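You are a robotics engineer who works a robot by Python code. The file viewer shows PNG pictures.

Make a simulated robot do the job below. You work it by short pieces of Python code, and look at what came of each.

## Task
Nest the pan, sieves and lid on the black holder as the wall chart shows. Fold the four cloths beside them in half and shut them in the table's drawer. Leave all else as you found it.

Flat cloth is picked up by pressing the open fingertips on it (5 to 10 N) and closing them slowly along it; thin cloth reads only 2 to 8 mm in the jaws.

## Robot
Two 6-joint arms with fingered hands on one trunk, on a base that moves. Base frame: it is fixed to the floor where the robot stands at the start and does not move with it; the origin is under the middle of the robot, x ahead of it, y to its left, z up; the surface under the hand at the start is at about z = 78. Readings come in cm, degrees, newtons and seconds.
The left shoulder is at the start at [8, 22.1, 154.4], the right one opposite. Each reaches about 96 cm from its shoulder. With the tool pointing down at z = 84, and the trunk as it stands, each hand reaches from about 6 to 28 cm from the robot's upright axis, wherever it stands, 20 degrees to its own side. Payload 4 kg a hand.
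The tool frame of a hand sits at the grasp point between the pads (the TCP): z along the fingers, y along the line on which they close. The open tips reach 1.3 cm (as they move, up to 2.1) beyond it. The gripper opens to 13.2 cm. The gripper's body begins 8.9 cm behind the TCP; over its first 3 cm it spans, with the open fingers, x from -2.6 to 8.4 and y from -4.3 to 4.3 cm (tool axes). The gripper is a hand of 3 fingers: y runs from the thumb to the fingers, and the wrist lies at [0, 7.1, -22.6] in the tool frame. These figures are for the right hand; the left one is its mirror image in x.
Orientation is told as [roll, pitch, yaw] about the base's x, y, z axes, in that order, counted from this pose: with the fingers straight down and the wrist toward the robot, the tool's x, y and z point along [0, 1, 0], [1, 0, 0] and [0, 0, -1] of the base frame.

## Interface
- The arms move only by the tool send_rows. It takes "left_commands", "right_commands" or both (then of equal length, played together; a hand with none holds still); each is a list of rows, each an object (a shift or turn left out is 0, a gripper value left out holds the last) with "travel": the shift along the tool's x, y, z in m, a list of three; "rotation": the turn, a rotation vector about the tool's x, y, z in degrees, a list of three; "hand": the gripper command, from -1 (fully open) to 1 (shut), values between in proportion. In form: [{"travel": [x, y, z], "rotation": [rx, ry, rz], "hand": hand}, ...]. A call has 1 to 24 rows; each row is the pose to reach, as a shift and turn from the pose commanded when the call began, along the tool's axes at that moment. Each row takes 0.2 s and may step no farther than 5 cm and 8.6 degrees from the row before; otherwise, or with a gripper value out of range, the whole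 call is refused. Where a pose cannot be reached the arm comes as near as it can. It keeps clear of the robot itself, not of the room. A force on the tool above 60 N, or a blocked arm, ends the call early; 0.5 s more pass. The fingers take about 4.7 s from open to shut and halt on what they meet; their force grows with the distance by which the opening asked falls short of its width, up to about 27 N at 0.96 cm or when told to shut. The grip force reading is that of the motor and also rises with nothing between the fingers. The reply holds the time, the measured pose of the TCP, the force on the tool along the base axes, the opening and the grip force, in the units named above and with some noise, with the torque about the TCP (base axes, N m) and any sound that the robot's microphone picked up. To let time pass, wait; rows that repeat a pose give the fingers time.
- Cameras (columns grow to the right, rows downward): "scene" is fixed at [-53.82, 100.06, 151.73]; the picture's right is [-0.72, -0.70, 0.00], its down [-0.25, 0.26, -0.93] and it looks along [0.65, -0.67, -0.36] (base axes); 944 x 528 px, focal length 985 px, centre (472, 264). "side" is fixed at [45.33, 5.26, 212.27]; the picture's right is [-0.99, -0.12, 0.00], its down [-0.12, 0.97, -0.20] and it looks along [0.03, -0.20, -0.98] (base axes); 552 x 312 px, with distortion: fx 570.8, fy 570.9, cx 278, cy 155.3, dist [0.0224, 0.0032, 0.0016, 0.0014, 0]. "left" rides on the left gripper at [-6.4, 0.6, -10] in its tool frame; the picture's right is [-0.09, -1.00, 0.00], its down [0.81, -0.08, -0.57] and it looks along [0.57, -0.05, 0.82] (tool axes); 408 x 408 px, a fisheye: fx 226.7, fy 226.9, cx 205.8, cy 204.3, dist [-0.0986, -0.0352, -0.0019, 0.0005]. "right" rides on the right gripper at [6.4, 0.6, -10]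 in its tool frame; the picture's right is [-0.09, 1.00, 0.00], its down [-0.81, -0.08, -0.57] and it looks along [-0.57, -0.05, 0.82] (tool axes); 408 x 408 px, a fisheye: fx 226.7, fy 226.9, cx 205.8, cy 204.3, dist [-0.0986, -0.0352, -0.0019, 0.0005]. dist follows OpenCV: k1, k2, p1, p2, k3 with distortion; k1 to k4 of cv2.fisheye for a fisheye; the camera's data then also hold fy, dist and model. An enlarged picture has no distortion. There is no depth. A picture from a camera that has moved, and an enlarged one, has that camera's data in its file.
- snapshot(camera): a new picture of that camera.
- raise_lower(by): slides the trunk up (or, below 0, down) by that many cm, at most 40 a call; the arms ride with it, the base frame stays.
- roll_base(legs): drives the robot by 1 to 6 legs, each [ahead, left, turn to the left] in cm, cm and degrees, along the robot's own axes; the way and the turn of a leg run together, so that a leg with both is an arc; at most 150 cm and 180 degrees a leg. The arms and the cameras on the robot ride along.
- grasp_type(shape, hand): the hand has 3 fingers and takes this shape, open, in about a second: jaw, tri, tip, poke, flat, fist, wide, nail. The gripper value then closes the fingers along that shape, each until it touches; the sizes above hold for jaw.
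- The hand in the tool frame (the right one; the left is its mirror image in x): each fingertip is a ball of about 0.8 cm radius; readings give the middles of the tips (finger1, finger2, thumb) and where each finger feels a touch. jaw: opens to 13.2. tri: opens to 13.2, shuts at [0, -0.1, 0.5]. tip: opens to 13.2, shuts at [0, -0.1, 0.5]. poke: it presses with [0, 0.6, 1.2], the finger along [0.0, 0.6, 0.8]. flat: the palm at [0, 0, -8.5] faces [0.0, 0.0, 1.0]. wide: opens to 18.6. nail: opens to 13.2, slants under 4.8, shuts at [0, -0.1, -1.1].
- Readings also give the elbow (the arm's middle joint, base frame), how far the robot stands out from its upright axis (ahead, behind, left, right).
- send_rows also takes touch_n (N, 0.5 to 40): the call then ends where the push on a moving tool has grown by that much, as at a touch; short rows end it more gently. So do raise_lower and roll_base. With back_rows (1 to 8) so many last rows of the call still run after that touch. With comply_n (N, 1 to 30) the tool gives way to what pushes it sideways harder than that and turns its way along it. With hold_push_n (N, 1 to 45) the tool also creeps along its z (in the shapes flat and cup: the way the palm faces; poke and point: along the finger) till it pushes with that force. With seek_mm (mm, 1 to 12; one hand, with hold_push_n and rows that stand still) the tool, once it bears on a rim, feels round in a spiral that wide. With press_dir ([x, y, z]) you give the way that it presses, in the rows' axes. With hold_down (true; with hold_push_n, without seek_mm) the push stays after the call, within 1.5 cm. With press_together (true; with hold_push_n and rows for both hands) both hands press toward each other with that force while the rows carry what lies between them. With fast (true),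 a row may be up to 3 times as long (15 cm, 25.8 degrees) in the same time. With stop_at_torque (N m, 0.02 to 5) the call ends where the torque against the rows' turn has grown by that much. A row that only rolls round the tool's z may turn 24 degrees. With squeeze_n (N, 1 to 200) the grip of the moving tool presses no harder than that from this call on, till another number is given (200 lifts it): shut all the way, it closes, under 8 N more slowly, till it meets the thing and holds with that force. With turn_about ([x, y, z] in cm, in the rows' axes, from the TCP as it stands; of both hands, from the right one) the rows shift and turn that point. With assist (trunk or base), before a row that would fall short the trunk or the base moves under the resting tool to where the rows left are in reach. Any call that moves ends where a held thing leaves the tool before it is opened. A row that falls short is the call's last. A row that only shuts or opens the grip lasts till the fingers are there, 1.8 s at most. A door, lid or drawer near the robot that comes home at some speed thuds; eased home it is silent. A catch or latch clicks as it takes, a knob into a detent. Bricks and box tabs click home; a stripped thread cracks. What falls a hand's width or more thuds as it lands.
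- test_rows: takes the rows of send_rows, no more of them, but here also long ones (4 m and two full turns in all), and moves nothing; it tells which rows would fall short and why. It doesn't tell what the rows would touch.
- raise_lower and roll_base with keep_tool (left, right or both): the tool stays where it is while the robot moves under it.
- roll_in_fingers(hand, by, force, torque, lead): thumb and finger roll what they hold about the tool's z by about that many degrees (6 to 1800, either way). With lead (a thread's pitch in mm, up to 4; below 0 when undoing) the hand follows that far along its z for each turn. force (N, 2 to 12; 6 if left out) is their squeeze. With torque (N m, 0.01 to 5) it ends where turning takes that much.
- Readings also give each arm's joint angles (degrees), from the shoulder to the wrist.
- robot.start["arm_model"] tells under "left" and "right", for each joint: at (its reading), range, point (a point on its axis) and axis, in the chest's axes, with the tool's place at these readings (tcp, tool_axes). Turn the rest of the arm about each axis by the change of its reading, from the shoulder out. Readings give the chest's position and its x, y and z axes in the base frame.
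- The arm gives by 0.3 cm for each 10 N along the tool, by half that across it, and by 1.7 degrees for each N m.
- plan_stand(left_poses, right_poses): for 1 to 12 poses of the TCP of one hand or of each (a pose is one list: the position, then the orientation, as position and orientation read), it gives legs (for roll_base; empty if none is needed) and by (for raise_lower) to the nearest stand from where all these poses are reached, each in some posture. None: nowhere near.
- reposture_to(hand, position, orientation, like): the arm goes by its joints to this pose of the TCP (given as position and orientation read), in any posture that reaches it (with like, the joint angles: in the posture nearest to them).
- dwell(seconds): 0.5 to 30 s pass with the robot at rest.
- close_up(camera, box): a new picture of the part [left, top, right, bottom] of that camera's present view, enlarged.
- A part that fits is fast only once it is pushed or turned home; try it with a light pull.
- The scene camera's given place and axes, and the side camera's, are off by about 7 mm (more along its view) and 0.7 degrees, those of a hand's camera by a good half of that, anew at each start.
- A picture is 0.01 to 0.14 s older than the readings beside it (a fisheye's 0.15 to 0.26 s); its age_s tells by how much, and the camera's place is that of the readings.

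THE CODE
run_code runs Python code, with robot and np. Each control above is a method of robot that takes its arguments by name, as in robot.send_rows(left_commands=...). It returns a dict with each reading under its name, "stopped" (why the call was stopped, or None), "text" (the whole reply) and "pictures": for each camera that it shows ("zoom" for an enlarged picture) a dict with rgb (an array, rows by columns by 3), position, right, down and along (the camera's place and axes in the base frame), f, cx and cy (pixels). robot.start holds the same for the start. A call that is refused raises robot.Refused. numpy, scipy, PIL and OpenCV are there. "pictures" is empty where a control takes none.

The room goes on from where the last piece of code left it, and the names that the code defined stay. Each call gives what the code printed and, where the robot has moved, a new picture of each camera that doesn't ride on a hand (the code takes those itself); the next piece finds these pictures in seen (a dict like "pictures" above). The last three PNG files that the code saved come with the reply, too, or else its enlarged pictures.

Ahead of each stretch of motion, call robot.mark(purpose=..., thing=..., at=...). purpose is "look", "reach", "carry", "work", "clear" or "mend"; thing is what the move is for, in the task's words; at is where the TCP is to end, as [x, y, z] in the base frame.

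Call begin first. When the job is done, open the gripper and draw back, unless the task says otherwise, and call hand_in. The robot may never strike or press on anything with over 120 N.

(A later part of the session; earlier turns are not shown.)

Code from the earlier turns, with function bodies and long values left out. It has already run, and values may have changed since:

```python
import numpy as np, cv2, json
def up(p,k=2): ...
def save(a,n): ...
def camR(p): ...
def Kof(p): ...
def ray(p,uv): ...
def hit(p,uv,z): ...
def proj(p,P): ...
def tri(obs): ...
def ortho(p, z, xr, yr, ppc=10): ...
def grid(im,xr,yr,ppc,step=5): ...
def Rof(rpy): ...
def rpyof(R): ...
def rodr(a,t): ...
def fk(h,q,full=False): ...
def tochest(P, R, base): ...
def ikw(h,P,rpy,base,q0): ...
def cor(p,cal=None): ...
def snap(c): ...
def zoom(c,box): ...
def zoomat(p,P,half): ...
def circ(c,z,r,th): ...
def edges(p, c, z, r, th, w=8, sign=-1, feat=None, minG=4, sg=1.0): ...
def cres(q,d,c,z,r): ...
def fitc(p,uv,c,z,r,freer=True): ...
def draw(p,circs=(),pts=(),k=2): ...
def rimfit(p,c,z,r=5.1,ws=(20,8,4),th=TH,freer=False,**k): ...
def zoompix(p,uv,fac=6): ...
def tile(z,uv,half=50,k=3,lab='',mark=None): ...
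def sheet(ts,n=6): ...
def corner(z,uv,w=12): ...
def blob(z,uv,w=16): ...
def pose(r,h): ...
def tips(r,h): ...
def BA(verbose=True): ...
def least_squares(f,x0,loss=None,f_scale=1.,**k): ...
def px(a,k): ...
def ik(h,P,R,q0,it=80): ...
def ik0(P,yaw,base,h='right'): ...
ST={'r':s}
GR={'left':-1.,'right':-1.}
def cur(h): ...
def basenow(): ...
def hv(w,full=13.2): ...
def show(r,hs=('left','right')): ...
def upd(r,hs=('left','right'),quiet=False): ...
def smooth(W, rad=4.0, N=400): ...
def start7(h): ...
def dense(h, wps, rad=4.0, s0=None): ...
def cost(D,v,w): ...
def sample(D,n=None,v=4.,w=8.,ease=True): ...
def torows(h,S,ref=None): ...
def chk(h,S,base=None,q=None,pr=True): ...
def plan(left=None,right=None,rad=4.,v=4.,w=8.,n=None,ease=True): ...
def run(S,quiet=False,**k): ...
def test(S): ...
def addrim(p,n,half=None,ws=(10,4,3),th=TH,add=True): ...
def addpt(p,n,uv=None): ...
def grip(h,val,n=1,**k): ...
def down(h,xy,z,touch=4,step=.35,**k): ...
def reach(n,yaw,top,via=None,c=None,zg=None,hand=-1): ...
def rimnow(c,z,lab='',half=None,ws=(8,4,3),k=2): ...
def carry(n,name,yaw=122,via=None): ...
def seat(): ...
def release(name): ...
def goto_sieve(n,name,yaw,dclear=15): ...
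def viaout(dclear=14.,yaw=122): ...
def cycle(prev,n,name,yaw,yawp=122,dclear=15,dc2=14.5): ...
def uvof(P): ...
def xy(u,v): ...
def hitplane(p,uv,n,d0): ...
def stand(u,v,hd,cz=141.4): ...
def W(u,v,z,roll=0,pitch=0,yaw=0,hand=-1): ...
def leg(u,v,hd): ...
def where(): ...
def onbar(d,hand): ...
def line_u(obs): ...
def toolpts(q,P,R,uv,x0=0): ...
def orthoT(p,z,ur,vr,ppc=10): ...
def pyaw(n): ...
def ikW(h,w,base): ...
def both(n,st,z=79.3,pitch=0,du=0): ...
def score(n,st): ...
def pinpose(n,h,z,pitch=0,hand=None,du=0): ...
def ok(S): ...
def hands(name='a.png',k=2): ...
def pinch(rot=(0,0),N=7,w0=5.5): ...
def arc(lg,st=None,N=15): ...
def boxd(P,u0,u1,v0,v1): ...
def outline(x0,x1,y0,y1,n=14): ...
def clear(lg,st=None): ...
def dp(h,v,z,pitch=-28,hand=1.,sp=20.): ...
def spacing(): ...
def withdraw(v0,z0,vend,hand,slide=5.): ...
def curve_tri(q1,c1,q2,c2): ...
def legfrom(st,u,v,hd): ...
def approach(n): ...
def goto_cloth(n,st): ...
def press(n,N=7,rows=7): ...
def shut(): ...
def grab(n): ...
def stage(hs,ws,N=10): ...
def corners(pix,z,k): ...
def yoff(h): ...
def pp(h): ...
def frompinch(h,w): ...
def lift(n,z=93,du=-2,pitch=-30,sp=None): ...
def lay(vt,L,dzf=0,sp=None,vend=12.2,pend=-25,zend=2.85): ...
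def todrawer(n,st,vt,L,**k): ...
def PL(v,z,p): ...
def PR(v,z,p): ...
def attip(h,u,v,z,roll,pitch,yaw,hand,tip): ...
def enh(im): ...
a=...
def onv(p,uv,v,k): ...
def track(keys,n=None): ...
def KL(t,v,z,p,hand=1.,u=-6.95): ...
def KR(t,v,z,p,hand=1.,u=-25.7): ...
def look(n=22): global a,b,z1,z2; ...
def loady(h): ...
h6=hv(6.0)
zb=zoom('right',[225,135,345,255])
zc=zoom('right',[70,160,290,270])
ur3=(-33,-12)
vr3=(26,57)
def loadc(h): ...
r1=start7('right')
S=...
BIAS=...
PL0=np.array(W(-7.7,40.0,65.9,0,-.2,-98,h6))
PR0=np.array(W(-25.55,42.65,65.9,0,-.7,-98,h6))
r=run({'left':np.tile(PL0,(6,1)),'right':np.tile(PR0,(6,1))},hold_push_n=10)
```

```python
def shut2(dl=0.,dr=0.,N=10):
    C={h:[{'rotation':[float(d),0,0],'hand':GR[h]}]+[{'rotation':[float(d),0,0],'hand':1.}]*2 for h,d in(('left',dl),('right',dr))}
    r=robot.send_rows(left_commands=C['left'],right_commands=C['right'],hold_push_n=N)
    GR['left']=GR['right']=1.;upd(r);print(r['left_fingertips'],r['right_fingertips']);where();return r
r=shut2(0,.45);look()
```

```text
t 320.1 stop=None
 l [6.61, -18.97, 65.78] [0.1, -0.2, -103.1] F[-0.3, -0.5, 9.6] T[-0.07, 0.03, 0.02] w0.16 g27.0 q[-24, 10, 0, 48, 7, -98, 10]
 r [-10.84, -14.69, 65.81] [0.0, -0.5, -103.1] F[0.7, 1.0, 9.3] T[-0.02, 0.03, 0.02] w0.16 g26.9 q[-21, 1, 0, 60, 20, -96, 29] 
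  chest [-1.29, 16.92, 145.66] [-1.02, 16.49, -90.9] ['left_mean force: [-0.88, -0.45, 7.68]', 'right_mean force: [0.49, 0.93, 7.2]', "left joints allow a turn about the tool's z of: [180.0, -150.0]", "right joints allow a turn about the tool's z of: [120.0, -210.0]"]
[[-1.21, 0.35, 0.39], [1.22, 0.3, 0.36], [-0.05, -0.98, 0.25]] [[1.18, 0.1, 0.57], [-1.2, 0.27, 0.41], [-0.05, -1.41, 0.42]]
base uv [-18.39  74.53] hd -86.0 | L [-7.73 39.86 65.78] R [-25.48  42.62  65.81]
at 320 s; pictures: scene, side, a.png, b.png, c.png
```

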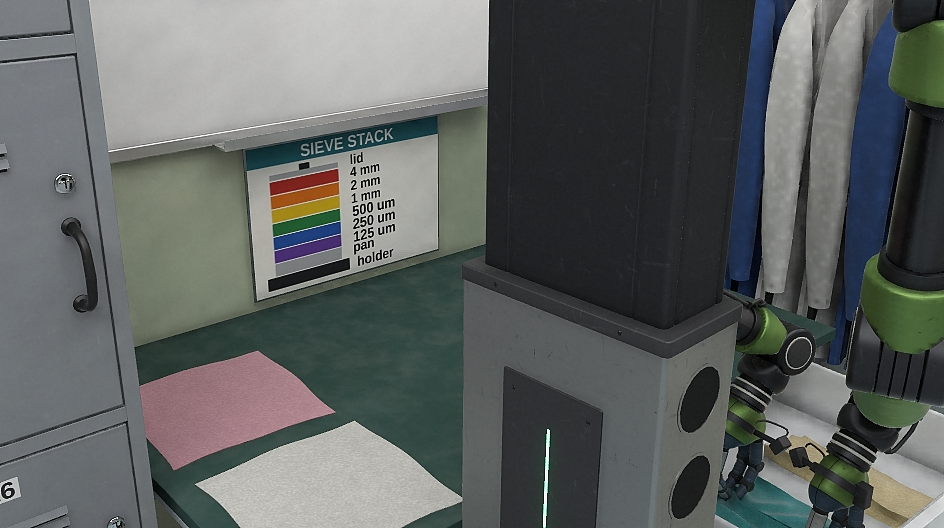

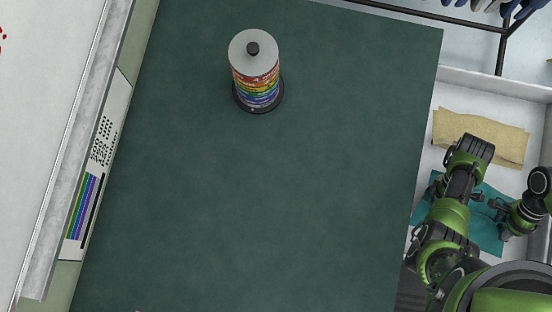

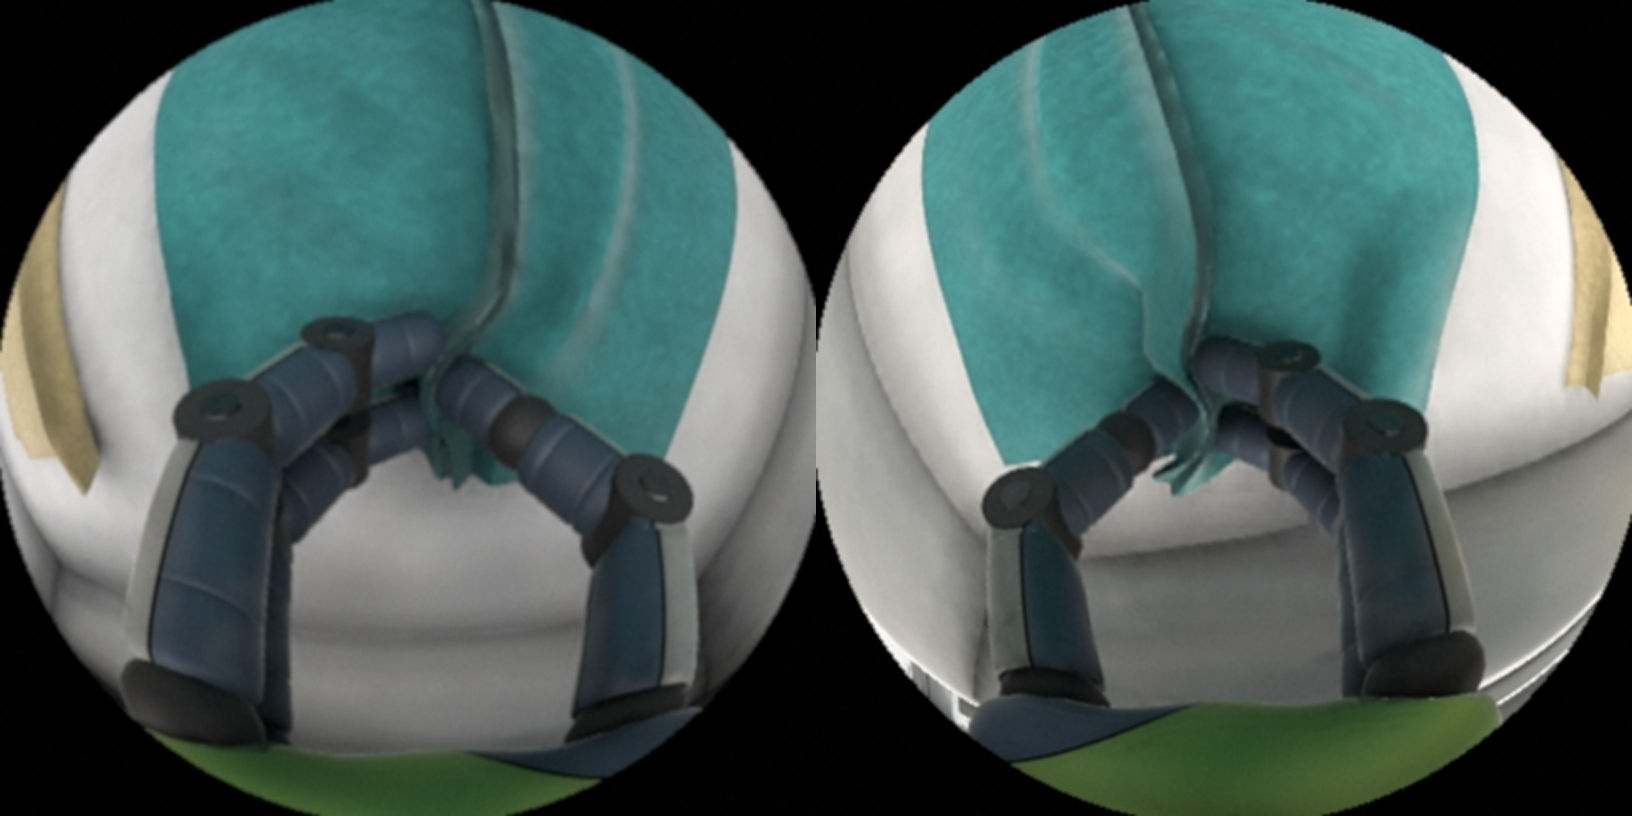

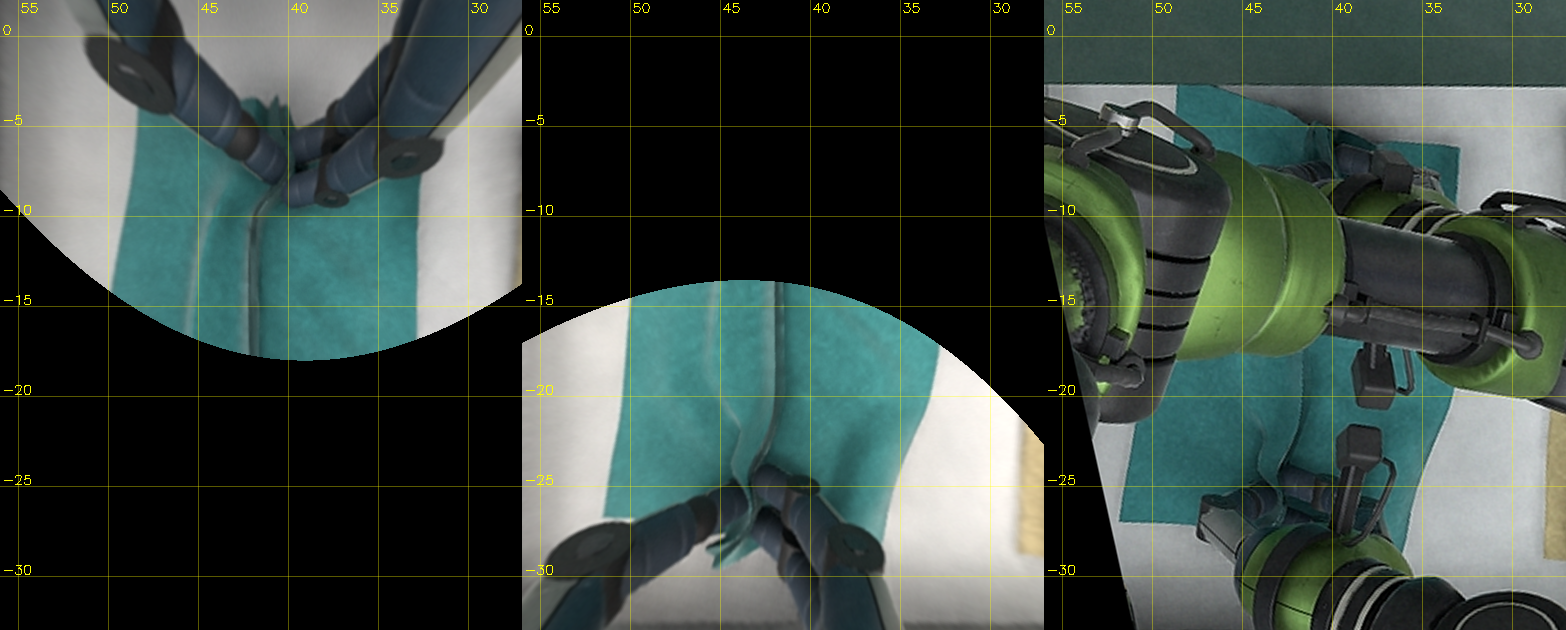

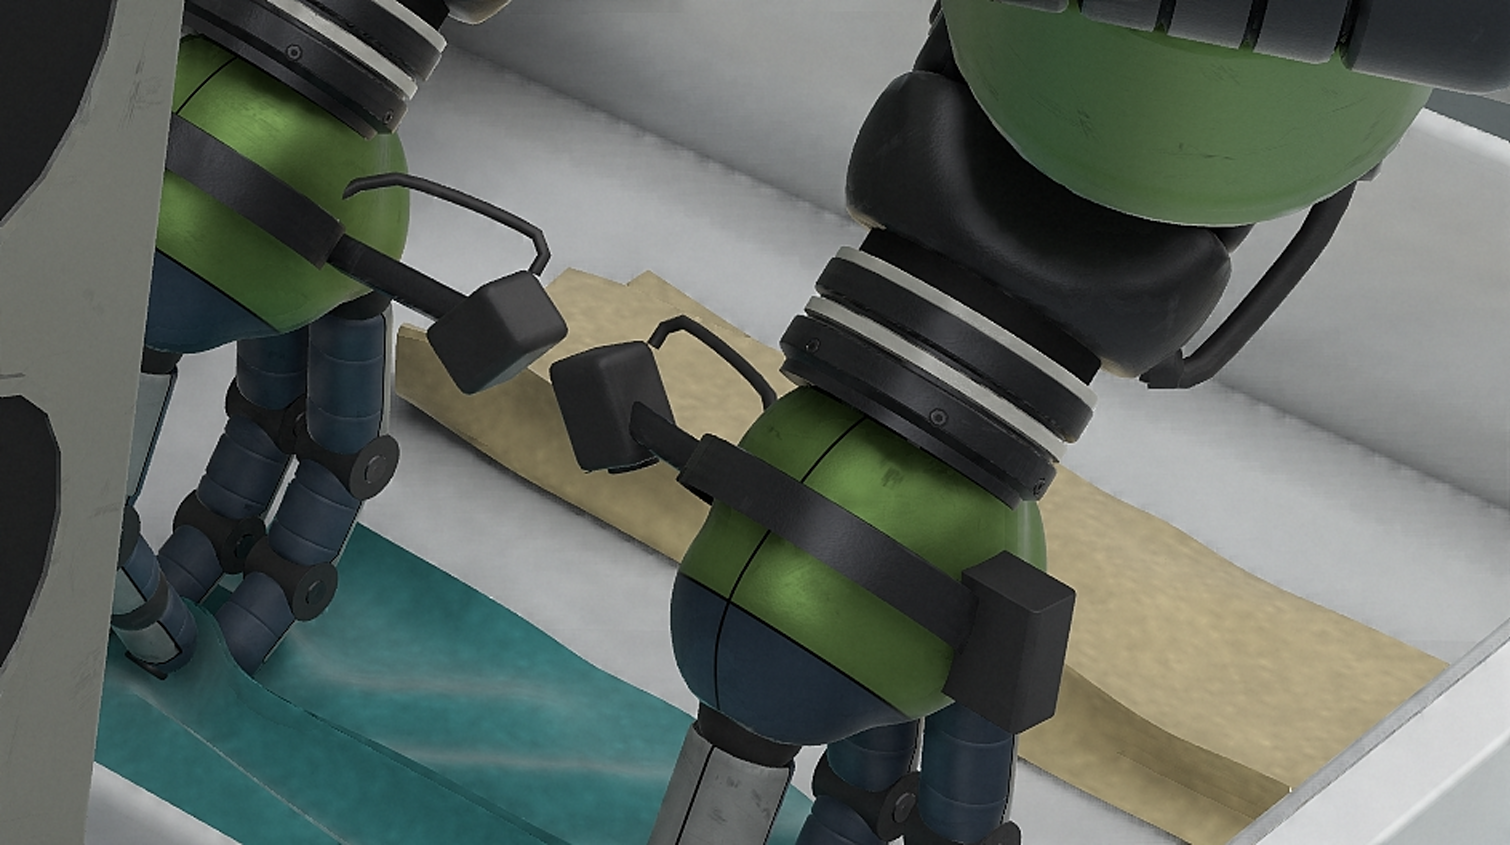

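```python
za=zoom('left',[175,130,295,250]);zb=zoom('right',[130,130,250,250])
save(np.hstack([enh(up(za,2)),enh(up(zb,2))]),'a.png')
zs=zoom('scene',[715,480,815,528]);save(enh(up(zs,1.5)),'b.png')
```

```text
at 320 s; pictures: a.png, b.png
```

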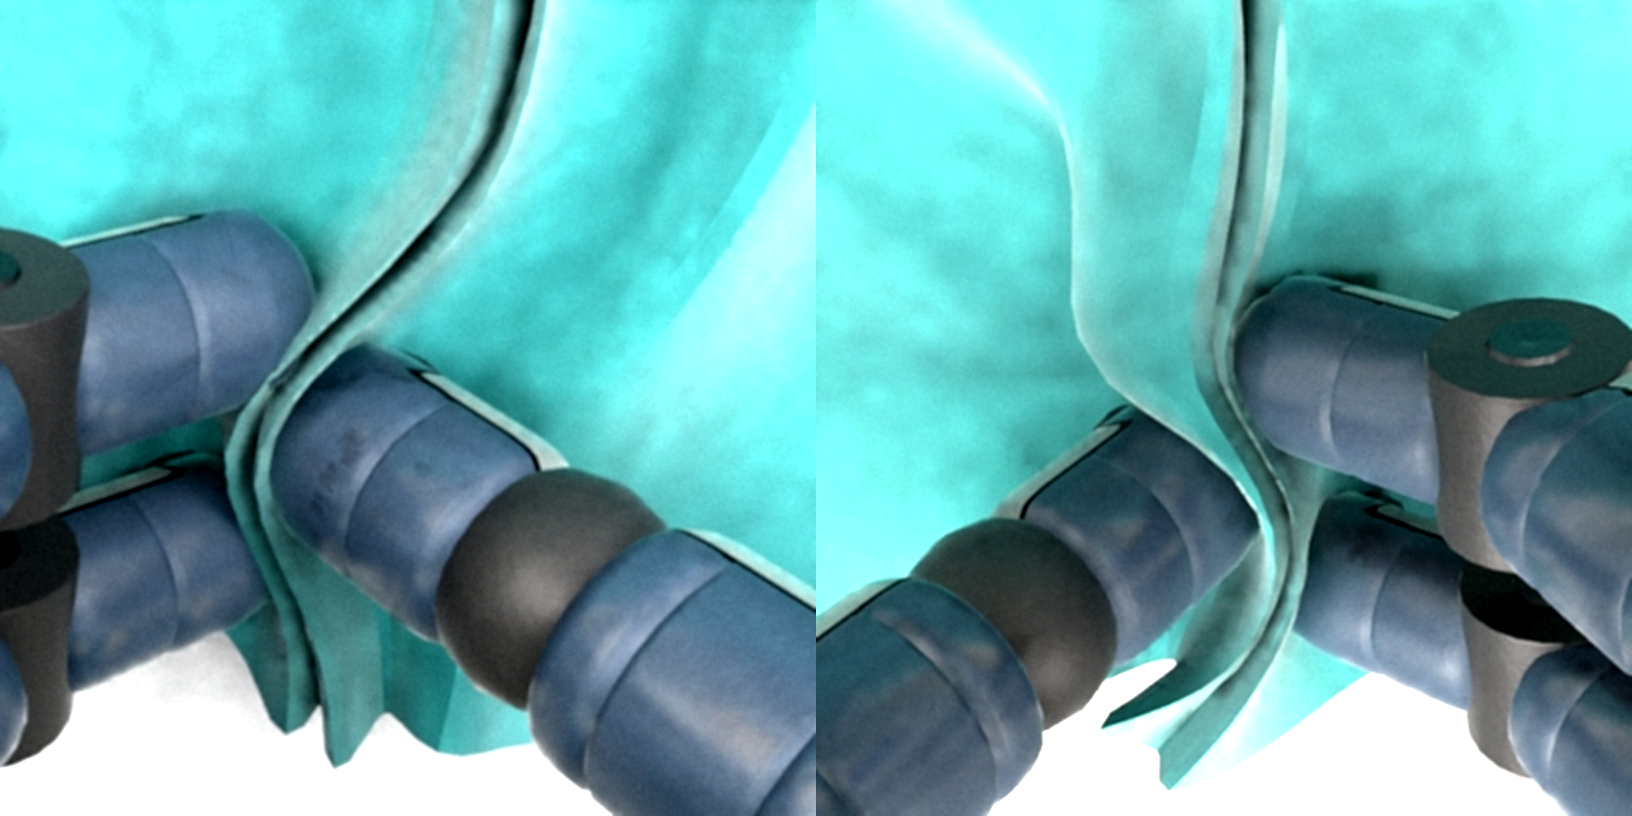

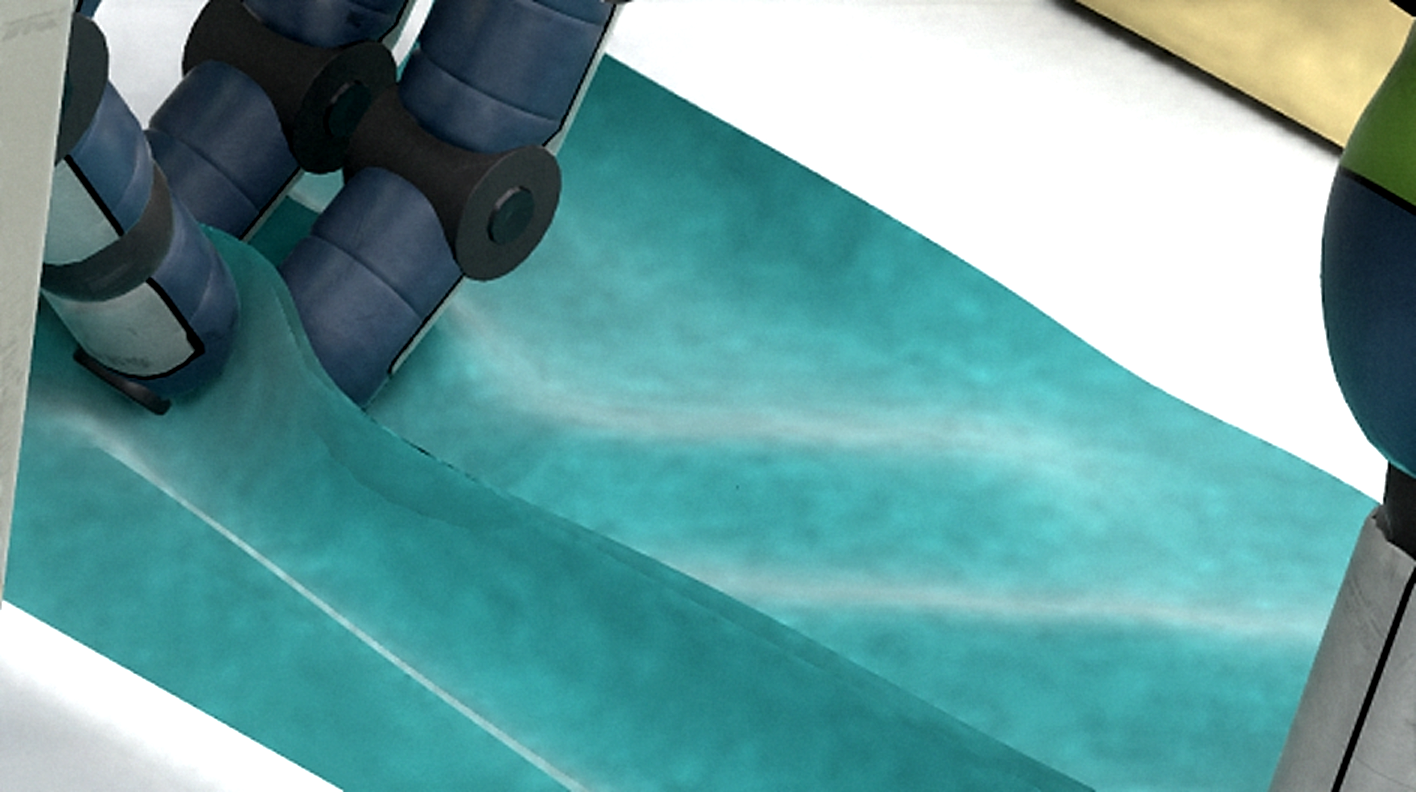

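```python
vals=[hv(x) for x in(2.5,5.2)]
r=robot.send_rows(left_commands=[{'hand':x} for x in vals],right_commands=[{'hand':x} for x in vals],hold_push_n=10)
GR['left']=GR['right']=vals[-1];upd(r);print(r['left_fingertips'],r['right_fingertips']);where();look()
```

```text
t 321.9 stop=None
 l [6.63, -18.9, 65.55] [0.2, -0.2, -103.1] F[-0.7, -0.4, 1.1] T[0.01, -0.1, 0.01] w3.68 g0.0 q[-24, 10, 0, 48, 7, -97, 10]
 r [-10.92, -14.72, 65.55] [-0.1, -0.8, -103.2] F[-0.2, 0.1, 1.2] T[-0.1, 0.01, -0.01] w3.62 g16.5 q[-21, 1, 0, 60, 20, -95, 29] 
  chest [-1.31, 16.8, 145.61] [-1.02, 16.49, -90.9] ['left_mean force: [-0.35, -0.03, 8.81]', 'right_mean force: [-0.26, -0.37, 7.63]', "left joints allow a turn about the tool's z of: [180.0, -150.0]", "right joints allow a turn about the tool's z of: [120.0, -210.0]"]
[[-1.16, 2.14, 0.18], [1.2, 2.21, 0.19], [0.04, -1.48, -0.17]] [[1.18, 2.25, 0.21], [-1.18, 2.27, 0.21], [-0.04, -1.21, -0.3]]
base uv [-18.39  74.53] hd -86.0 | L [-7.71 39.93 65.55] R [-25.56  42.58  65.55]
at 323 s; pictures: scene, side, a.png, b.png, c.png
```

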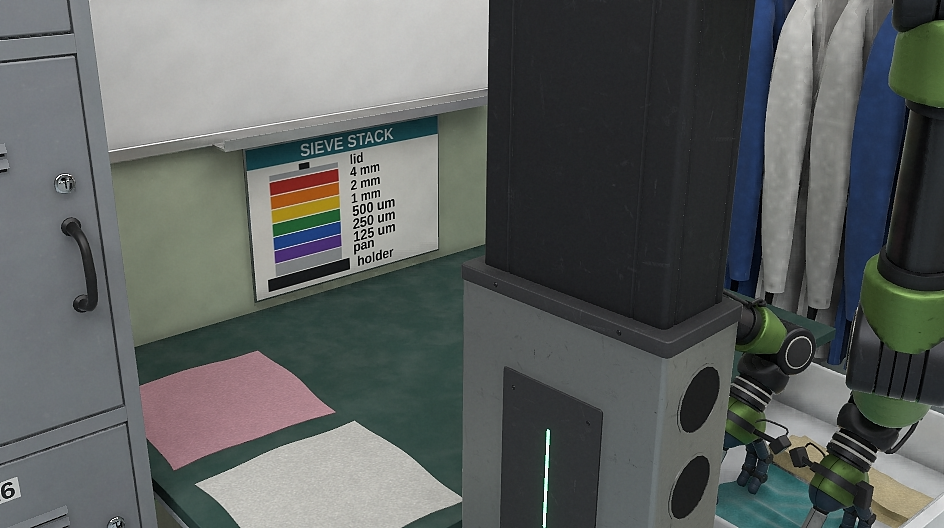

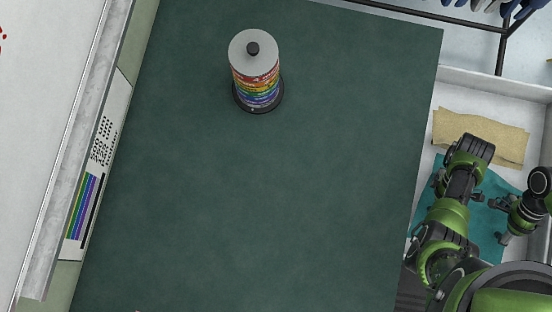

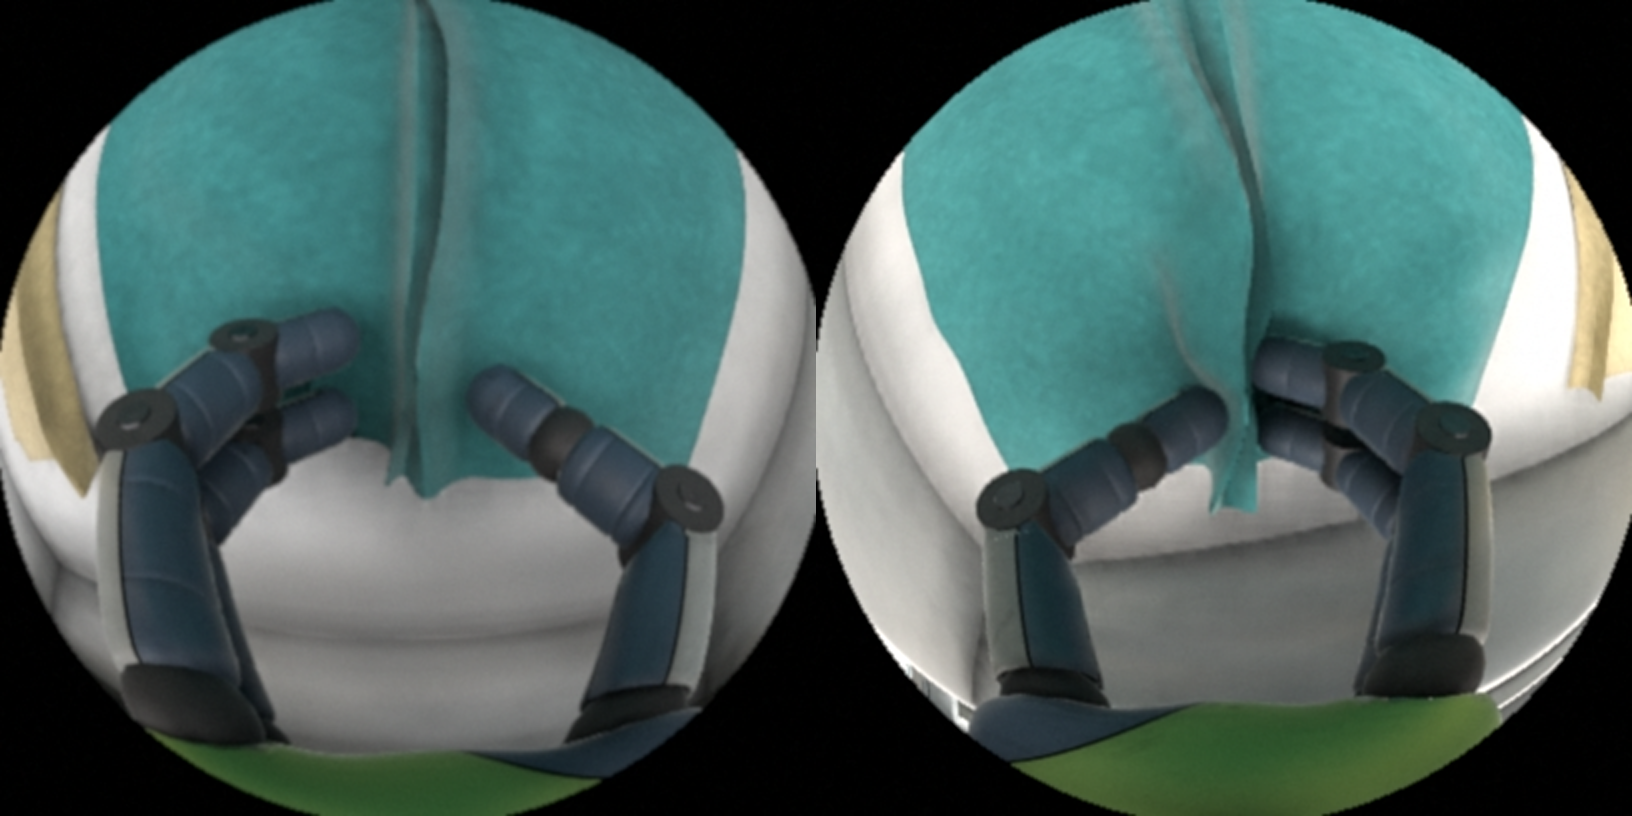

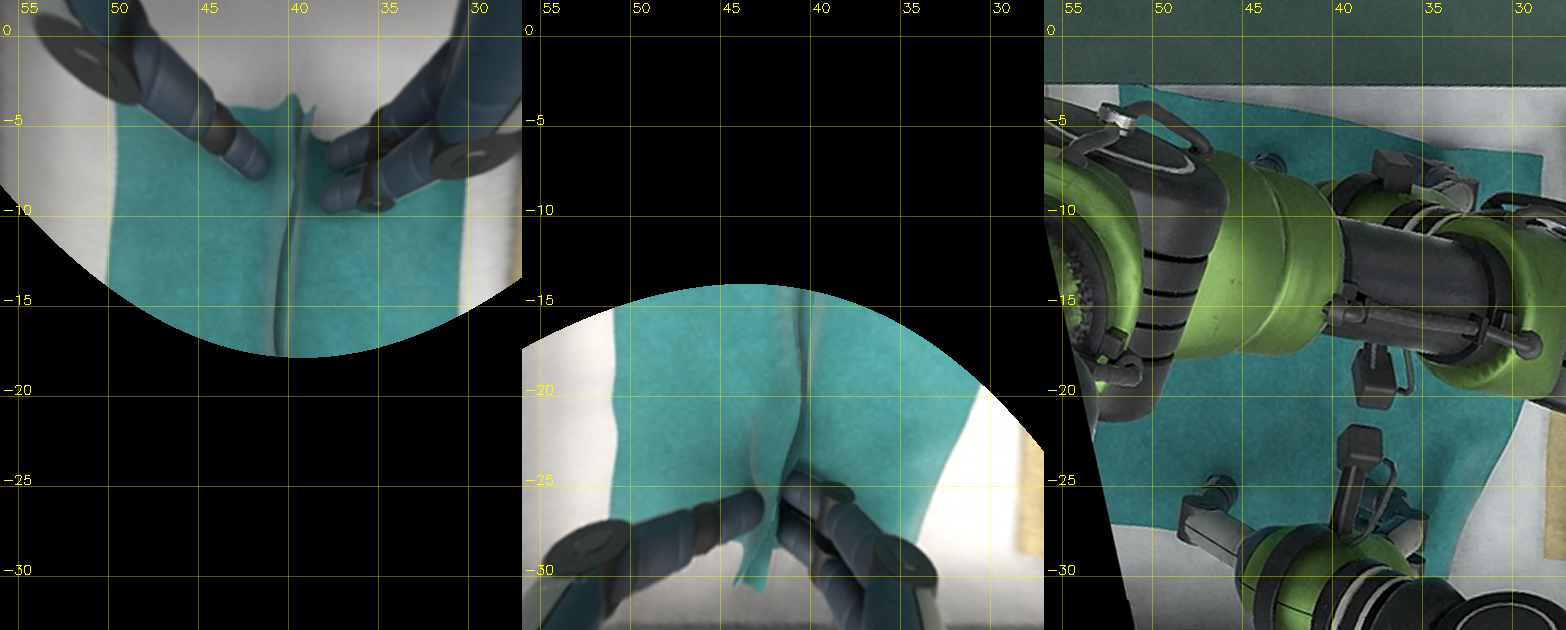

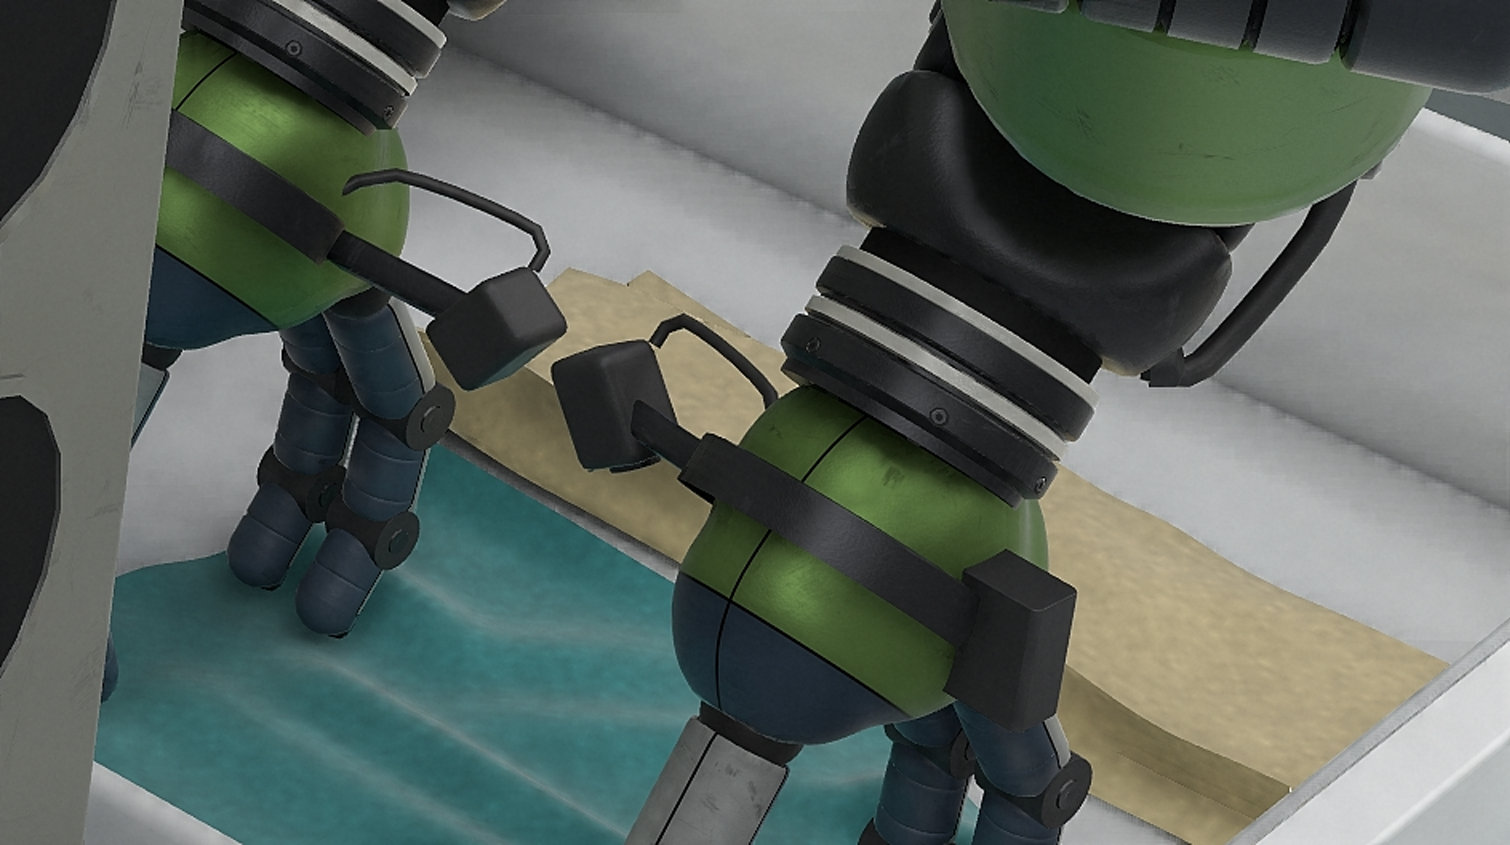

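```python
look();print(a.keys())
```

```text
dict_keys(['position', 'right', 'down', 'along', 'f', 'cx', 'cy', 'fy', 'dist', 'model', 'age_s', 'rgb', 'cam'])
at 323 s; pictures: a.png, b.png, c.png
```

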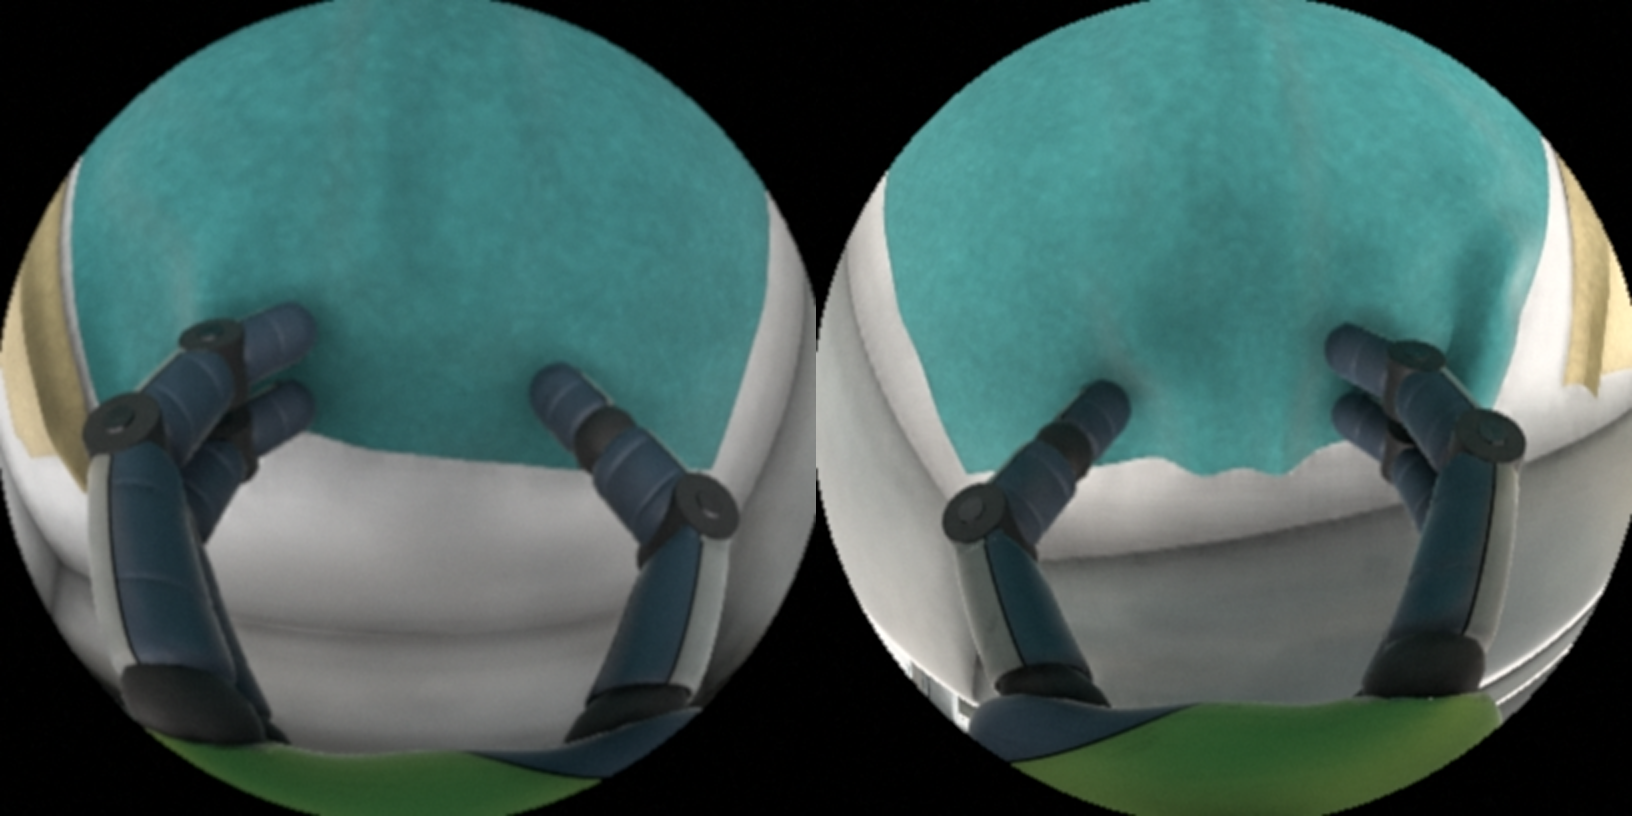

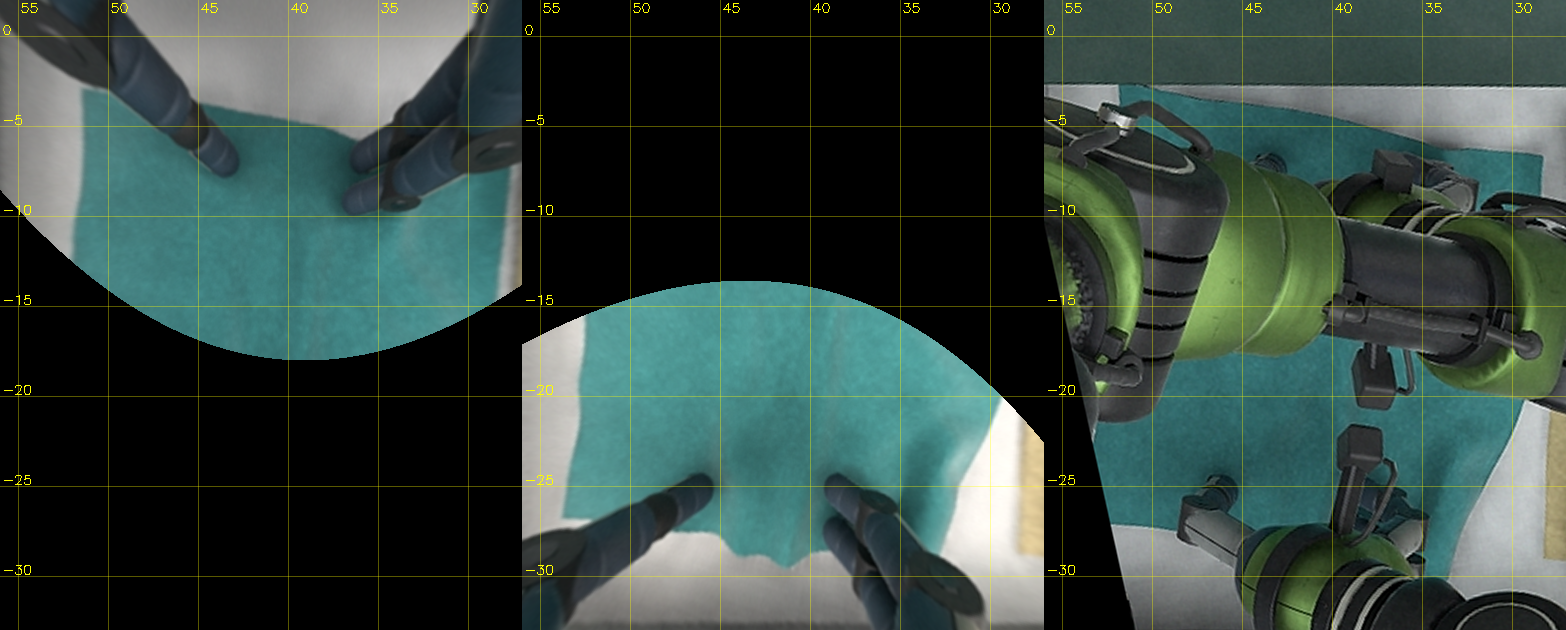

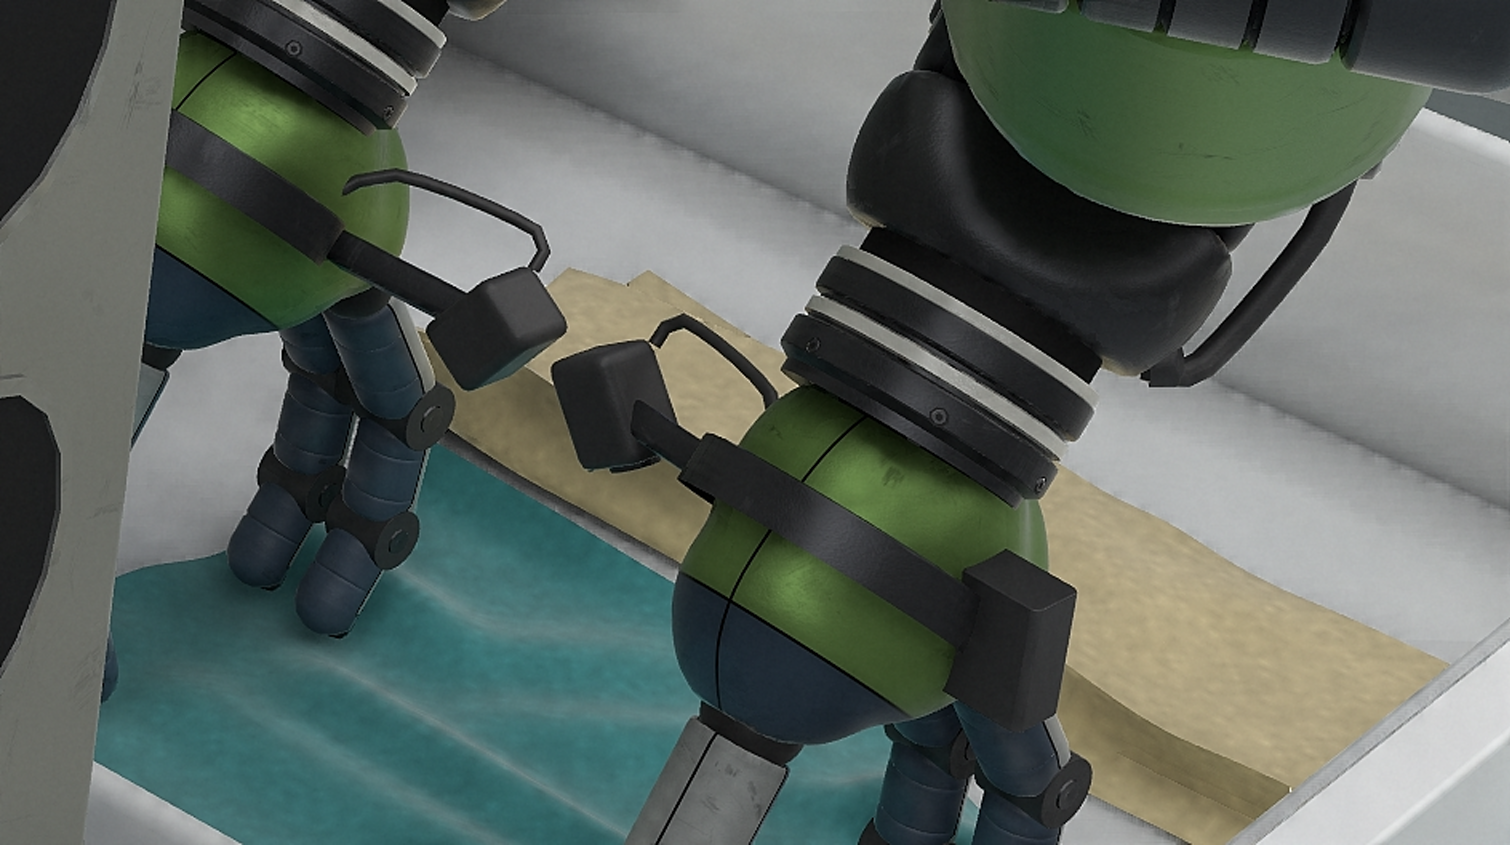

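```python
h3=hv(3.0)
l1=start7('left');l1[2]=66.9;l1[6]=hv(5.2);r1=start7('right');r1[2]=67.1;r1[6]=hv(5.2)
PL0=np.array(W(-7.7,39.85,65.9,0,-.2,-96.5,h3));PR0=np.array(W(-25.55,41.9,65.9,0,-.4,-96.5,h3))
dz=lambda w,d:w+np.array([0,0,d,0,0,0,0])
S=track({'left':[(2,l1),(7,dz(PL0,.8))],'right':[(2,r1),(7,dz(PR0,.9))]})
r=run(S);where();BIAS={h:(np.array(r[h+'_contact_force']),np.array(r[h+'_ft_torque'])) for h in('left','right')}
r=run({'left':np.tile(PL0,(6,1)),'right':np.tile(PR0,(6,1))},hold_push_n=10);where()
for h in('left','right'): print(h,loadc(h),r[h+'_fingertips'])
```

```text
left margins [16, 14, 14, 14, 15, 15, 15] [ -23.    9.    0.   52.    8. -100.   11.]
right margins [18, 17, 17, 17, 17, 17, 17] [-20.   1.   0.  62.  19. -98.  27.]
t 325.0 stop=None
 l [6.7, -18.96, 66.72] [0.1, 0.1, -101.5] F[-0.5, 0.2, 0.1] T[-0.04, -0.08, 0.0] w3.07 g0.1 q[-23, 9, 0, 52, 8, -100, 11]
 r [-10.92, -15.39, 66.78] [0.2, -0.1, -101.7] F[0.3, 0.4, -0.3] T[-0.07, 0.05, -0.01] w3.20 g4.6 q[-20, 1, 0, 62, 20, -98, 28] 
  chest [-1.3, 16.78, 145.65] [-1.02, 16.49, -90.9] ["left joints allow a turn about the tool's z of: [180.0, -150.0]", "right joints allow a turn about the tool's z of: [130.0, -200.0]"]
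base uv [-18.39  74.53] hd -86.0 | L [-7.64 39.88 66.72] R [-25.5   41.92  66.78]
t 326.5 stop=None
 l [6.62, -18.98, 65.89] [-0.1, -0.2, -101.5] F[1.1, 0.7, 10.4] T[0.03, -0.12, 0.01] w2.98 g0.0 q[-23, 10, 0, 49, 8, -98, 11]
 r [-10.95, -15.39, 65.89] [0.0, -0.1, -101.2] F[-0.5, 2.0, 12.7] T[0.07, -0.09, -0.03] w2.82 g0.0 q[-20, 3, 0, 58, 19, -96, 27] 
  chest [-1.27, 16.97, 145.64] [-1.02, 16.49, -90.9] ['left_mean force: [1.07, 1.22, 12.3]', 'right_mean force: [-1.41, 1.57, 12.96]', "left joints allow a turn about the tool's z of: [180.0, -150.0]", "right joints allow a turn about the tool's z of: [130.0, -200.0]"]
base uv [-18.39  74.53] hd -86.0 | L [-7.72 39.85 65.89] R [-25.53  41.91  65.89]
left {'N': 10.3, 'y': -0.7, 'x': 0.2} [[-1.23, 2.39, 0.53], [1.17, 2.26, 0.57], [-0.03, -2.37, 0.32]]
right {'N': 13.0, 'y': -1.3, 'x': 0.8} [[1.21, 2.28, 0.46], [-1.21, 2.27, 0.53], [-0.04, -2.22, 0.38]]
at 327 s; pictures: scene, side
```

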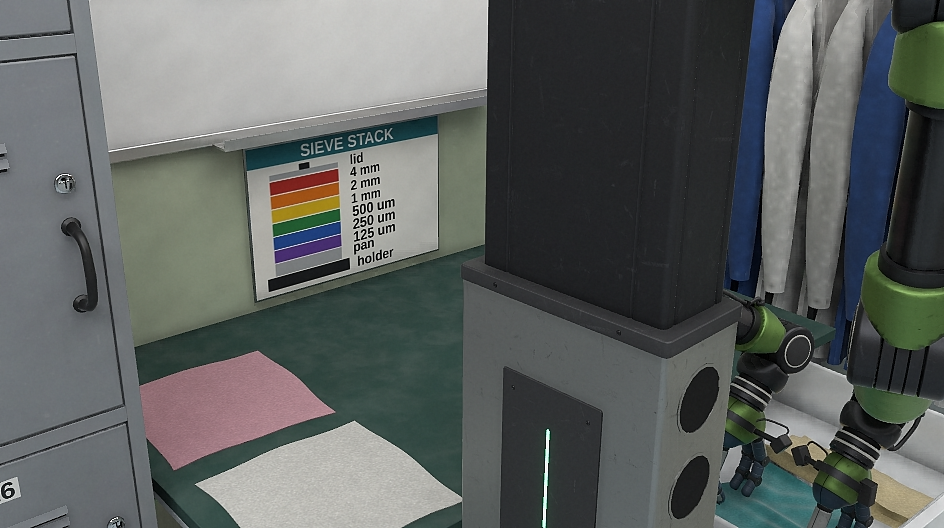

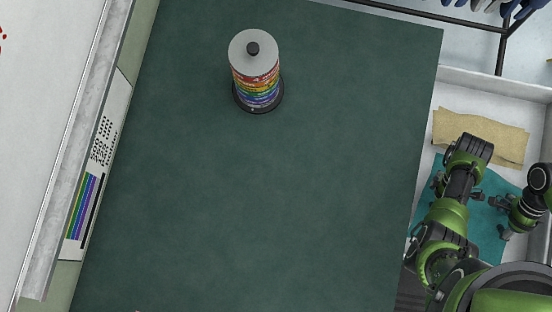

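```python
r=shut2(.2,.35);look()
za=zoom('left',[175,130,295,250]);zb=zoom('right',[130,130,250,250])
save(np.hstack([enh(up(za,2)),enh(up(zb,2))]),'c.png')
```

```text
t 329.2 stop=None
 l [6.55, -19.02, 65.72] [-0.2, -0.3, -101.5] F[-1.8, 0.4, 7.3] T[-0.02, -0.09, 0.03] w0.00 g26.8 q[-23, 10, 0, 48, 8, -97, 11]
 r [-10.89, -15.52, 65.79] [0.1, -0.2, -101.1] F[0.7, -0.5, 9.0] T[-0.19, -0.03, 0.0] w0.22 g26.9 q[-20, 3, 0, 58, 19, -96, 26] 
  chest [-1.3, 16.87, 145.66] [-1.02, 16.49, -90.9] ['left_mean force: [-1.93, 0.17, 5.42]', 'right_mean force: [0.75, -0.23, 8.21]', "left joints allow a turn about the tool's z of: [180.0, -150.0]", "right joints allow a turn about the tool's z of: [130.0, -200.0]"]
[[-1.2, 0.08, 0.39], [1.24, 0.09, 0.25], [-0.01, -0.07, 0.18]] [[1.15, 0.58, 0.51], [-1.23, 0.46, 0.38], [0.01, -1.03, 0.28]]
base uv [-18.39  74.53] hd -86.0 | L [-7.78 39.81 65.72] R [-25.46  41.79  65.79]
at 329 s; pictures: scene, side, a.png, b.png, c.png
```

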